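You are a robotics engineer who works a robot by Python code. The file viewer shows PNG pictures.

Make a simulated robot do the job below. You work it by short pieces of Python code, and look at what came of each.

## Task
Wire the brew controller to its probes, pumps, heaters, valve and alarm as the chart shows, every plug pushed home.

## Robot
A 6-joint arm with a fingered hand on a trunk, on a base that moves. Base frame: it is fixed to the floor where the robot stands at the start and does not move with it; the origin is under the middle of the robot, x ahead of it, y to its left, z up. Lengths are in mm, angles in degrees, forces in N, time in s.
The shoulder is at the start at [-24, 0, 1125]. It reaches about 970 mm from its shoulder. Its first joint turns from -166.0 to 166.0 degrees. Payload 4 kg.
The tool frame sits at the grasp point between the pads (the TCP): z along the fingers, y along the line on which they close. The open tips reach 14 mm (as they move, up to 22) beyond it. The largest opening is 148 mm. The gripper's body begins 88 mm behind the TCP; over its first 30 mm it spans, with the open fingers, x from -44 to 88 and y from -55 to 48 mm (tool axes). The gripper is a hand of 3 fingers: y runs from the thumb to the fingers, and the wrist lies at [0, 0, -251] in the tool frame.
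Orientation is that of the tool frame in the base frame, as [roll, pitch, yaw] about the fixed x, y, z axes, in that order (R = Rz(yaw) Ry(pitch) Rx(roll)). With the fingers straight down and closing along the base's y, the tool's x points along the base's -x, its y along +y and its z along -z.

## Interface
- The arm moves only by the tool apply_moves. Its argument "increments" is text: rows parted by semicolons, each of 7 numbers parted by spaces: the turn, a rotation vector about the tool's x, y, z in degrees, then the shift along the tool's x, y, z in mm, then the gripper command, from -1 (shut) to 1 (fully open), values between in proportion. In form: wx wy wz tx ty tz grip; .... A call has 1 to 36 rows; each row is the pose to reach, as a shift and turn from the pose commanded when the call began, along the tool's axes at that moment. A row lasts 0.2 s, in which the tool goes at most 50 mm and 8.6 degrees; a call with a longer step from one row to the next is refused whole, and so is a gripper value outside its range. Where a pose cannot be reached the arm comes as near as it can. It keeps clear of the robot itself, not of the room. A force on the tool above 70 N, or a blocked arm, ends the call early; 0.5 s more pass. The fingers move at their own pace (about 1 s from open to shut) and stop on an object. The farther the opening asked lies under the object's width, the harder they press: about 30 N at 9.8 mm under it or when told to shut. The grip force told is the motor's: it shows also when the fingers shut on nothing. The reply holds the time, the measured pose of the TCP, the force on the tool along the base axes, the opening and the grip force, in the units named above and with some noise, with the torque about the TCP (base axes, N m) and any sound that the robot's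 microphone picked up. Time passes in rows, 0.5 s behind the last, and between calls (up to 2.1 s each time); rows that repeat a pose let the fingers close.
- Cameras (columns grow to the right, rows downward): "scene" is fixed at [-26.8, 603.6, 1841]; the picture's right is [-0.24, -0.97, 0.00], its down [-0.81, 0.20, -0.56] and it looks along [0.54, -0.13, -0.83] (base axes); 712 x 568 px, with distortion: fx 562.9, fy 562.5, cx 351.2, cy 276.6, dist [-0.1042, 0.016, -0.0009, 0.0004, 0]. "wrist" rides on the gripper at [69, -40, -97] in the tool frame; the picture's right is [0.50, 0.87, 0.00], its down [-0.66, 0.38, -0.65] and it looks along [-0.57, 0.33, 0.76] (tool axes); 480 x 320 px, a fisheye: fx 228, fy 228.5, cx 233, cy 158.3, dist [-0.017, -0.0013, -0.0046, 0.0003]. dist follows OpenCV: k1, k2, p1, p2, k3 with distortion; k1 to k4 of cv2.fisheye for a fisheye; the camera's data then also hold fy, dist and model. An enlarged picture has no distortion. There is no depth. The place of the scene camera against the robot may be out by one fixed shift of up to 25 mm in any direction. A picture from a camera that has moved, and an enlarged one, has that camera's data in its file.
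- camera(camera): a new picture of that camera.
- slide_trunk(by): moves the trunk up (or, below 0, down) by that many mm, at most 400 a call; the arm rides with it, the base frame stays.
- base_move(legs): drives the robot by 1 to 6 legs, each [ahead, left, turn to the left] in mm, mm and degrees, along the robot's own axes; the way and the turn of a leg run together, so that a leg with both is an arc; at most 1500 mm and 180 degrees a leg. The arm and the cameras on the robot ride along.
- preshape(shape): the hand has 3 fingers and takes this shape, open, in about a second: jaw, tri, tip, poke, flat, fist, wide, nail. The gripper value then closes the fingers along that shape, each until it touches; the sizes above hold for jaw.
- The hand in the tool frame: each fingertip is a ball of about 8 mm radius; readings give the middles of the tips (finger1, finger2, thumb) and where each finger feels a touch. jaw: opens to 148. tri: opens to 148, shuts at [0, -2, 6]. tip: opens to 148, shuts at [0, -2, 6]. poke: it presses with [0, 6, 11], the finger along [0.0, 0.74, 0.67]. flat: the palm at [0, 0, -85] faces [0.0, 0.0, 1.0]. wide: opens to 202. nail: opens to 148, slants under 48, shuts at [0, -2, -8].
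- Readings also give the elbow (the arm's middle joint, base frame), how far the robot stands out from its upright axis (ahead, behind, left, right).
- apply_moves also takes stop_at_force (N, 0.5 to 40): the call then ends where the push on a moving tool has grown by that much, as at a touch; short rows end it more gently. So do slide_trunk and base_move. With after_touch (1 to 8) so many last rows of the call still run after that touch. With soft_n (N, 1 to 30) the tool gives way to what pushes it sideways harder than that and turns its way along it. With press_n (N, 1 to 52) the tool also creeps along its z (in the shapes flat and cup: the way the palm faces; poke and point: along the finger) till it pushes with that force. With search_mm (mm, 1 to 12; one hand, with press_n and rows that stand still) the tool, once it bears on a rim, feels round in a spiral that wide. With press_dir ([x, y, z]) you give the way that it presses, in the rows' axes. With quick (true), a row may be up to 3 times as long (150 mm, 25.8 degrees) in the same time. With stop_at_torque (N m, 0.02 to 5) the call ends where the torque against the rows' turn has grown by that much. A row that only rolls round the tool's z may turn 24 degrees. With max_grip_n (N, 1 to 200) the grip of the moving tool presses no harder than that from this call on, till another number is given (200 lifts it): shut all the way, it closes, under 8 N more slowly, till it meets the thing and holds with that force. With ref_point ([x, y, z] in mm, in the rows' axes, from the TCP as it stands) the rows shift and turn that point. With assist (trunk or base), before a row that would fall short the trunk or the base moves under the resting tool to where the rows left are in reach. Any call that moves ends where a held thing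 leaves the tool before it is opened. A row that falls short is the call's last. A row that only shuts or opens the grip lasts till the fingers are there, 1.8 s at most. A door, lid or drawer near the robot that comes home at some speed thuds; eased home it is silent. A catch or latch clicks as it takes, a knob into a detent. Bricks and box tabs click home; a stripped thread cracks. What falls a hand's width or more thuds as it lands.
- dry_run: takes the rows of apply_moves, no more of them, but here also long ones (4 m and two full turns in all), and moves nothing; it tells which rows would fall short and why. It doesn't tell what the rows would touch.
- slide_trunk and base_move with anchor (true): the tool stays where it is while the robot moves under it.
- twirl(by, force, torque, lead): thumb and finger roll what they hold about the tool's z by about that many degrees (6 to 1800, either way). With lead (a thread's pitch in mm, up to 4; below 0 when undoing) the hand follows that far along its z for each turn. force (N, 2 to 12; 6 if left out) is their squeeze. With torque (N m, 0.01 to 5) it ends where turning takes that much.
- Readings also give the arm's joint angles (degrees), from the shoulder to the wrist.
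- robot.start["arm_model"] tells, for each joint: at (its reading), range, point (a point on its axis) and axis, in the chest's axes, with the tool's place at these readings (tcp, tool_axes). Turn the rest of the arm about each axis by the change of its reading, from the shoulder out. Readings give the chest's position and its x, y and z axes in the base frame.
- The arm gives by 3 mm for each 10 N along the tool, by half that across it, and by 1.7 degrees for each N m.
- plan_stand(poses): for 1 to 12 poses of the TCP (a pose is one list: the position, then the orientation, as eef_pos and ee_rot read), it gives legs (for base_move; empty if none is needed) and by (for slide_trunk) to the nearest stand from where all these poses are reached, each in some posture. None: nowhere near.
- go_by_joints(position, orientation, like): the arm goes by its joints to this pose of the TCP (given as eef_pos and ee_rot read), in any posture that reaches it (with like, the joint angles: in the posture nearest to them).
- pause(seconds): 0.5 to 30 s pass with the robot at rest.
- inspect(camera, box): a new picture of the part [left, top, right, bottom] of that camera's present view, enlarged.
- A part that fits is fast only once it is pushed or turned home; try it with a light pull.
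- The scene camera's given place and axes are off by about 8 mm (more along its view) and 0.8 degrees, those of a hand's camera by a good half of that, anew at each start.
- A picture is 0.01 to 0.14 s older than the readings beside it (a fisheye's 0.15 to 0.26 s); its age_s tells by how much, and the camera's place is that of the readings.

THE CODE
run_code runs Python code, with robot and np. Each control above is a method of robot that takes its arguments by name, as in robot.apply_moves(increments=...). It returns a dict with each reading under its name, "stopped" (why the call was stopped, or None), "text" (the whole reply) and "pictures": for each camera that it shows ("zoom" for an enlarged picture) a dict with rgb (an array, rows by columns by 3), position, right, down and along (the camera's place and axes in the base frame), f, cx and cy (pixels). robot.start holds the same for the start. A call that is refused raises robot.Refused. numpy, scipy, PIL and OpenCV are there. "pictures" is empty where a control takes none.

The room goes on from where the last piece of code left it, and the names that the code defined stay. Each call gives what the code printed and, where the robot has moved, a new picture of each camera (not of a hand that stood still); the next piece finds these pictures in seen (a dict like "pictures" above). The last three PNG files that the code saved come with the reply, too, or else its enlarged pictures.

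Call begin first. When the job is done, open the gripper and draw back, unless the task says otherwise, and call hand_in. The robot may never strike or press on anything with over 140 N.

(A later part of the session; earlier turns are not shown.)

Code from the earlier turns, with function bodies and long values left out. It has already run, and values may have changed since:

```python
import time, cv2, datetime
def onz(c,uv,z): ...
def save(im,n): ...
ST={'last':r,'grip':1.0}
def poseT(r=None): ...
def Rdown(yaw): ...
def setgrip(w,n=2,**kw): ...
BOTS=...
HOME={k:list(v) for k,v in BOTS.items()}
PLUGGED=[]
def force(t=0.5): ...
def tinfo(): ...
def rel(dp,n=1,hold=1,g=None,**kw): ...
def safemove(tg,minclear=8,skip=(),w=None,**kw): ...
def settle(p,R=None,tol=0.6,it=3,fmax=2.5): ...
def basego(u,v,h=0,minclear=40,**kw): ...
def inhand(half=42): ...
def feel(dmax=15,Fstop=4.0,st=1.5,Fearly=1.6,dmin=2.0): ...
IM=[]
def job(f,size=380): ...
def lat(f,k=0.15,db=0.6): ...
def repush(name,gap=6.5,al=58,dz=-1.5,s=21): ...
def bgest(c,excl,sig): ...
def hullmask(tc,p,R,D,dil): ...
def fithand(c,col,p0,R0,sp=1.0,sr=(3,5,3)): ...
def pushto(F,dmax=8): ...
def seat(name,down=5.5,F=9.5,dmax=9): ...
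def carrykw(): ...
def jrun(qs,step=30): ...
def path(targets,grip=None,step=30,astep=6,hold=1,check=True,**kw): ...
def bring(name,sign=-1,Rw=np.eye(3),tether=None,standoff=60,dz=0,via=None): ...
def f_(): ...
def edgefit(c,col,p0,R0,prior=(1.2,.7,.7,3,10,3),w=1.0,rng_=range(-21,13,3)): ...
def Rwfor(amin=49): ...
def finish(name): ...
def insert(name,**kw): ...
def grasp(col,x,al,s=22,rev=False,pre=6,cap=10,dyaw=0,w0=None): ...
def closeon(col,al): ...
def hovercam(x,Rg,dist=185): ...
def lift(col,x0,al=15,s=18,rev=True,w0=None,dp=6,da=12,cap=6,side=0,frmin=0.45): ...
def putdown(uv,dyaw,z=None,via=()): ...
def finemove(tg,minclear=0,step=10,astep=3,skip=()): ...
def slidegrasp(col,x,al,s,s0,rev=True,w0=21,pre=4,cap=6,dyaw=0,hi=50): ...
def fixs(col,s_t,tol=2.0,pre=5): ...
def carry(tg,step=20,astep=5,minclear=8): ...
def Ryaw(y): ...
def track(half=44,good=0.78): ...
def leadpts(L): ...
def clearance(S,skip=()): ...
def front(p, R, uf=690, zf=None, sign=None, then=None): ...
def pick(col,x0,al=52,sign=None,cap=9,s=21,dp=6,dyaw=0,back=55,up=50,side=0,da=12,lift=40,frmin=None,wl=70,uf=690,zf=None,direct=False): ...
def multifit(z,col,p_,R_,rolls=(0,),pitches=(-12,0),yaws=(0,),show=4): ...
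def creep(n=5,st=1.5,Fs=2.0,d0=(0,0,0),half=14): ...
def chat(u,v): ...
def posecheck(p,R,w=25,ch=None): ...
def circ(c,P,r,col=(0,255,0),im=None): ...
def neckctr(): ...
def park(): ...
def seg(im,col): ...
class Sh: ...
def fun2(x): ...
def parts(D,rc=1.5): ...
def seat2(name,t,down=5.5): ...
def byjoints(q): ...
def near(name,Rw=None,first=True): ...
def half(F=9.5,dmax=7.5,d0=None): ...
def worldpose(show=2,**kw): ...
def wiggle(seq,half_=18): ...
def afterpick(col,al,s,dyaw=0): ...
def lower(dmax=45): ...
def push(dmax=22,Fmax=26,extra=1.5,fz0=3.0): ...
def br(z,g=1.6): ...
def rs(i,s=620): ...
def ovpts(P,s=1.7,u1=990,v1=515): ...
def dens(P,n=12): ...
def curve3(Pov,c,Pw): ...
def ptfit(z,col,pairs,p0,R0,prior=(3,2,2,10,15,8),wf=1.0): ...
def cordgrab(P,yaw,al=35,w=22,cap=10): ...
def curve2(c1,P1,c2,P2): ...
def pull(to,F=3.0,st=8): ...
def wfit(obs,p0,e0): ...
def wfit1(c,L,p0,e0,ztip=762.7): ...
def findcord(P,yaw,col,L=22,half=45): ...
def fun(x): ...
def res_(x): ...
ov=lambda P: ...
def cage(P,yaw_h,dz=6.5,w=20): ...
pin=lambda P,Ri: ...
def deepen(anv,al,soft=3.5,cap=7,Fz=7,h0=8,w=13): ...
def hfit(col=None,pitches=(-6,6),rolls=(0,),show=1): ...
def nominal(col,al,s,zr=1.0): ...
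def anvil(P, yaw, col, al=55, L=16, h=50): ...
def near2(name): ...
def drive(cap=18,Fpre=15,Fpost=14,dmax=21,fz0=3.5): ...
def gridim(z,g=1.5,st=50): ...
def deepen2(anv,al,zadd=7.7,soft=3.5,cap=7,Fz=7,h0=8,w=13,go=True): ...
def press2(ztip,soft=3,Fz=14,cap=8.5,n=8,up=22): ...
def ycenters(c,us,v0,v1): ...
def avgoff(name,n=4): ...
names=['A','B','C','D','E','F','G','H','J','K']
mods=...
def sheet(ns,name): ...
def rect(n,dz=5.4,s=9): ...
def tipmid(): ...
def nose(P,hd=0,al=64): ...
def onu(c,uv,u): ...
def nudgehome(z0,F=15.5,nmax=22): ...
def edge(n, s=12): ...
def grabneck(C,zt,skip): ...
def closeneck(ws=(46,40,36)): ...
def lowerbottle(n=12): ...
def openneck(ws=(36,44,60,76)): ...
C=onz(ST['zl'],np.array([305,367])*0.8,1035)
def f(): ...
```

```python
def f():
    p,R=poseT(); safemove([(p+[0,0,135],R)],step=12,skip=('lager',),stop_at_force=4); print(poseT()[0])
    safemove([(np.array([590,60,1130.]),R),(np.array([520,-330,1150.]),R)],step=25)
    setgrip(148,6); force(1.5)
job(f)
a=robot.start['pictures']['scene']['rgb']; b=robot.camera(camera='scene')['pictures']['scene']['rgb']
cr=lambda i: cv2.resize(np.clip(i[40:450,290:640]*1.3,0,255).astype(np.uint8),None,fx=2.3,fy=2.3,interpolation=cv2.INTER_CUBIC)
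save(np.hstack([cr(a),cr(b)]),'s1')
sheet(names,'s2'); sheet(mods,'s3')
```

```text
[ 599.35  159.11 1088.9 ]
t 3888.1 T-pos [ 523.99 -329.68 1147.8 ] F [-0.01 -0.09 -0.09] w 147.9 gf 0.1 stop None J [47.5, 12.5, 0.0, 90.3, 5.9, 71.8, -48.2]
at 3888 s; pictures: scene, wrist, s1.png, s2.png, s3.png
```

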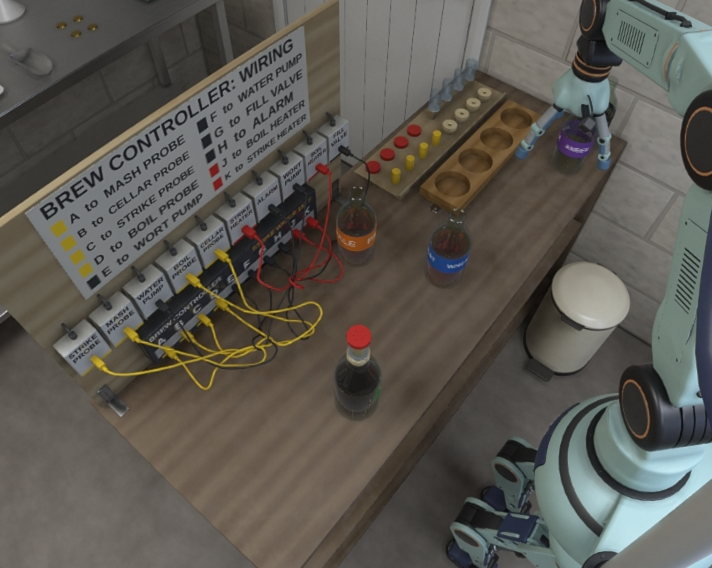

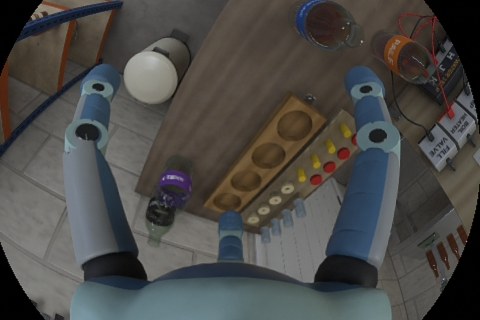

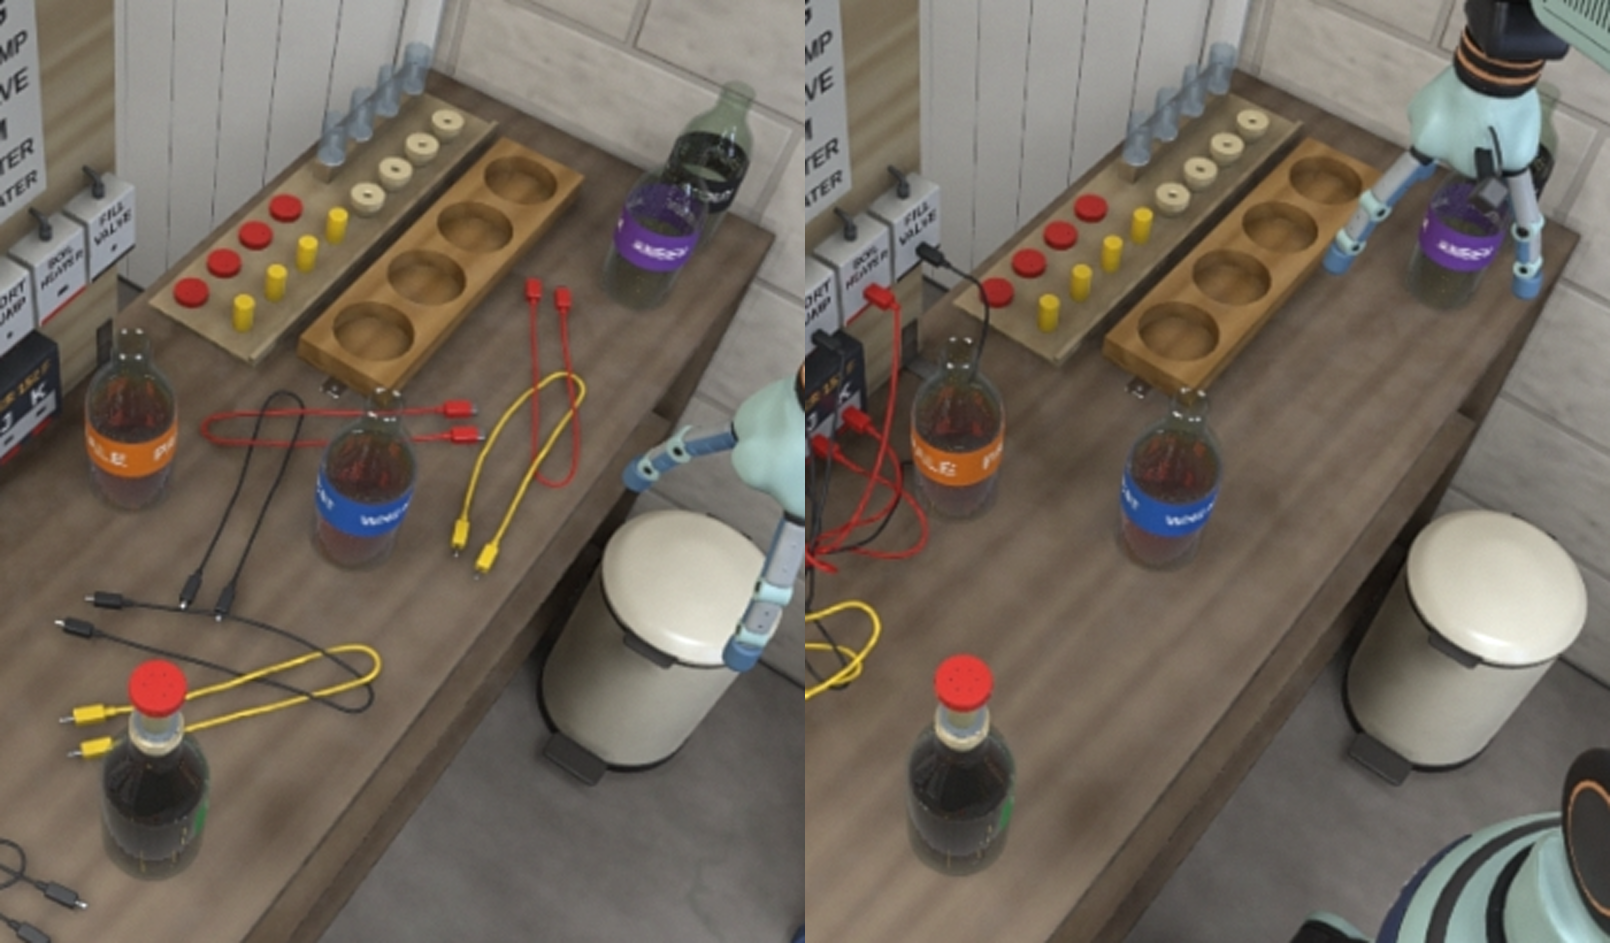

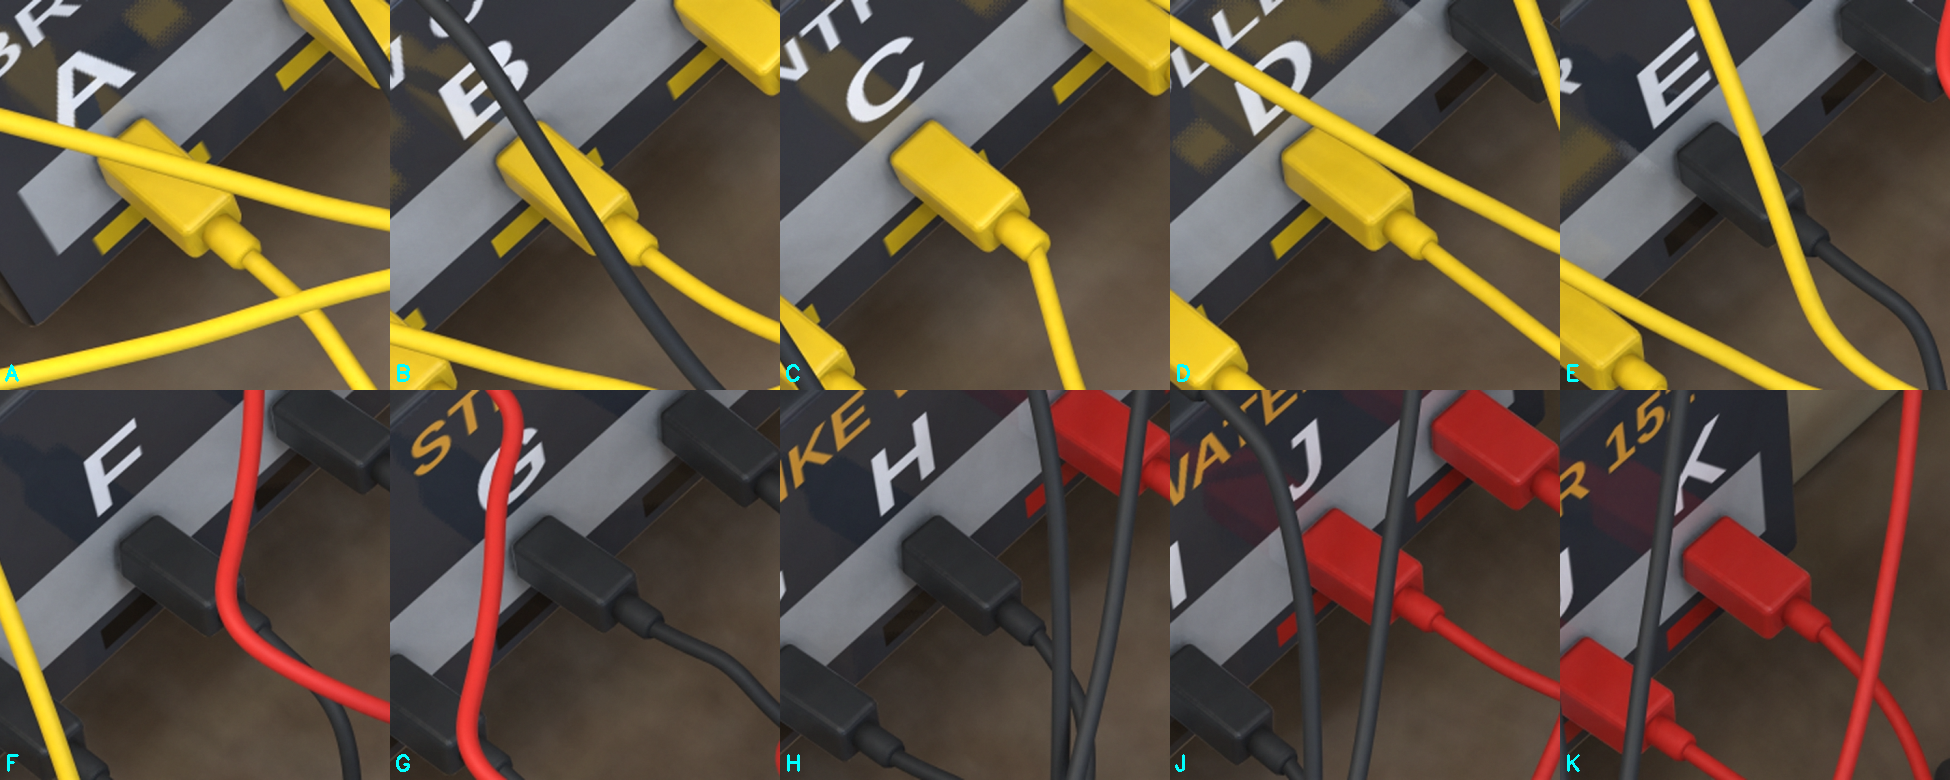

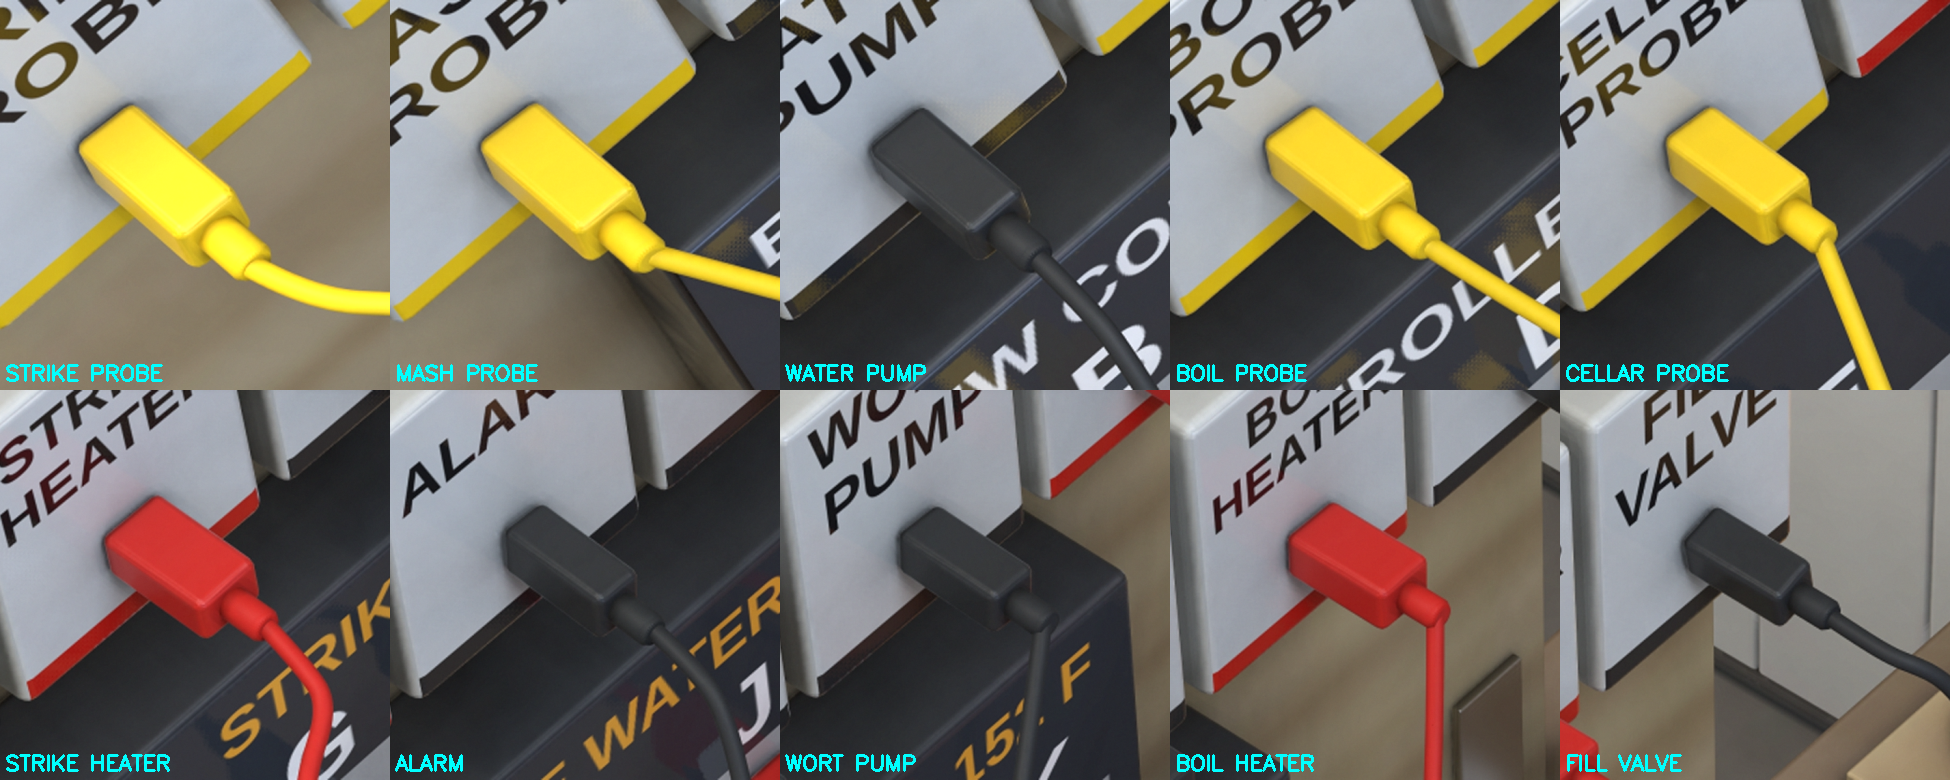

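```python
e0={n:edge(n) for n in names+mods}
def f():
    basego(70,10); force(15)
job(f)
e1={n:edge(n) for n in names+mods}
print({n:round(e1[n]-e0[n],2) for n in e0}); print(len(PLUGGED),sorted(set(PLUGGED)))
print('pale off',np.hypot(*(np.array(BOTS['pale'][:2])-HOME['pale'][:2])).round(1),'lager off',np.hypot(*(np.array(BOTS['lager'][:2])-HOME['lager'][:2])).round(1))
r=robot.inspect(camera='scene',box=[40,100,420,430]); save(cv2.resize(br(r['pictures']['zoom'],1.3),None,fx=1.7,fy=1.7,interpolation=cv2.INTER_CUBIC),'s1')
```

```text
base [77.39  5.53  0.3 ] None
t 3904.7 T-pos [ 403.69 -329.89 1148.8 ] F [ 0.02  0.03 -0.02] w 147.9 gf 0.1 stop None J [47.5, 12.5, 0.0, 90.3, 5.9, 71.8, -48.2]
{'A': 0.0, 'B': 0.0, 'C': 0.0, 'D': 0.0, 'E': -0.08, 'F': 0.0, 'G': 0.0, 'H': 0.0, 'J': 0.0, 'K': 0.0, 'STRIKE PROBE': 0.0, 'MASH PROBE': 0.0, 'WATER PUMP': 0.58, 'BOIL PROBE': 0.0, 'CELLAR PROBE': 0.0, 'STRIKE HEATER': 0.0, 'ALARM': 0.67, 'WORT PUMP': 0.0, 'BOIL HEATER': 0.0, 'FILL VALVE': 0.08}
20 ['A', 'ALARM', 'B', 'BOIL HEATER', 'BOIL PROBE', 'C', 'CELLAR PROBE', 'D', 'E', 'F', 'FILL VALVE', 'G', 'H', 'J', 'K', 'MASH PROBE', 'STRIKE HEATER', 'STRIKE PROBE', 'WATER PUMP', 'WORT PUMP']
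pale off 26.5 lager off 2.0
at 3905 s; pictures: scene, wrist, s1.png
```

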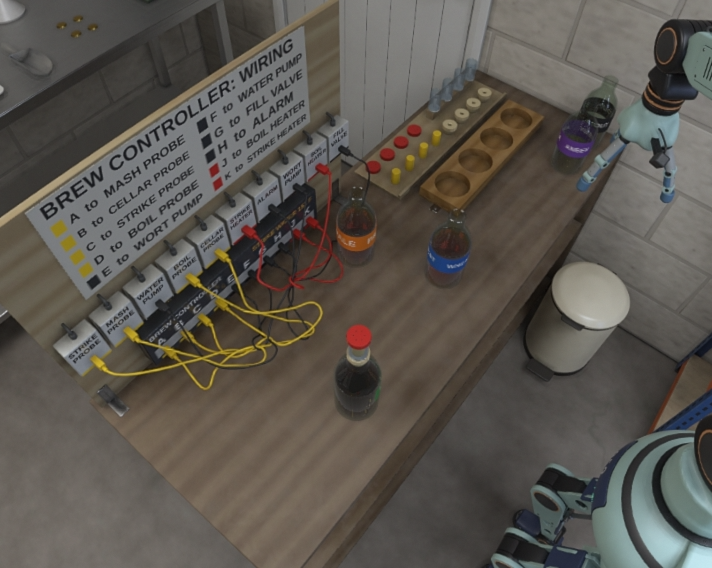

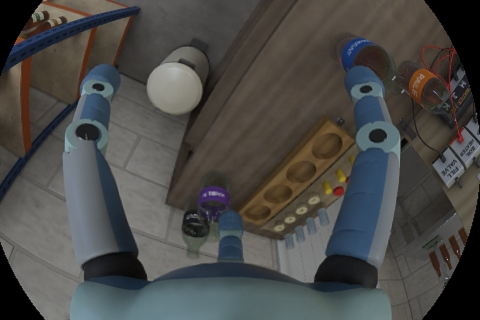

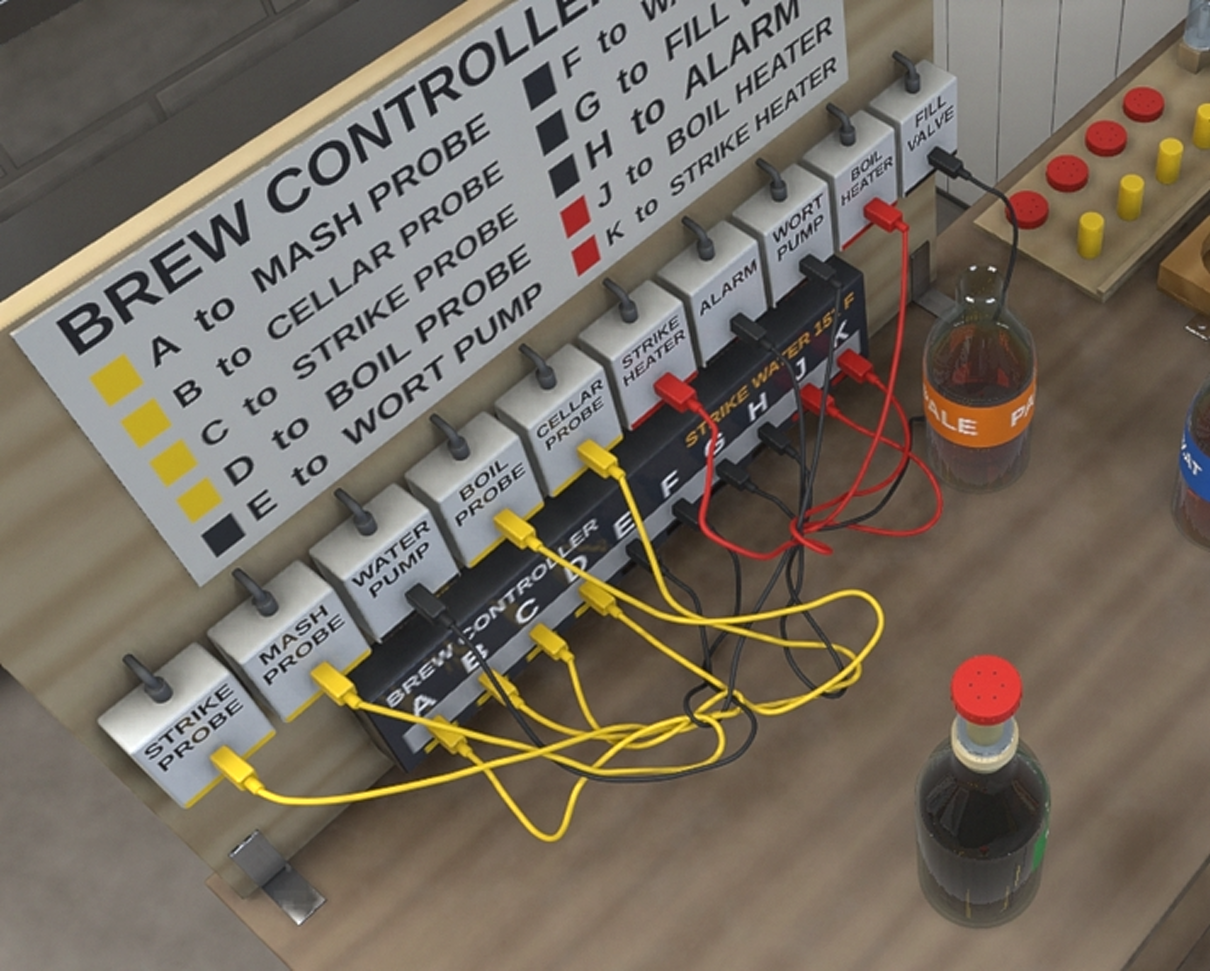

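Request:
hand_in()

```text
Handed in.
```

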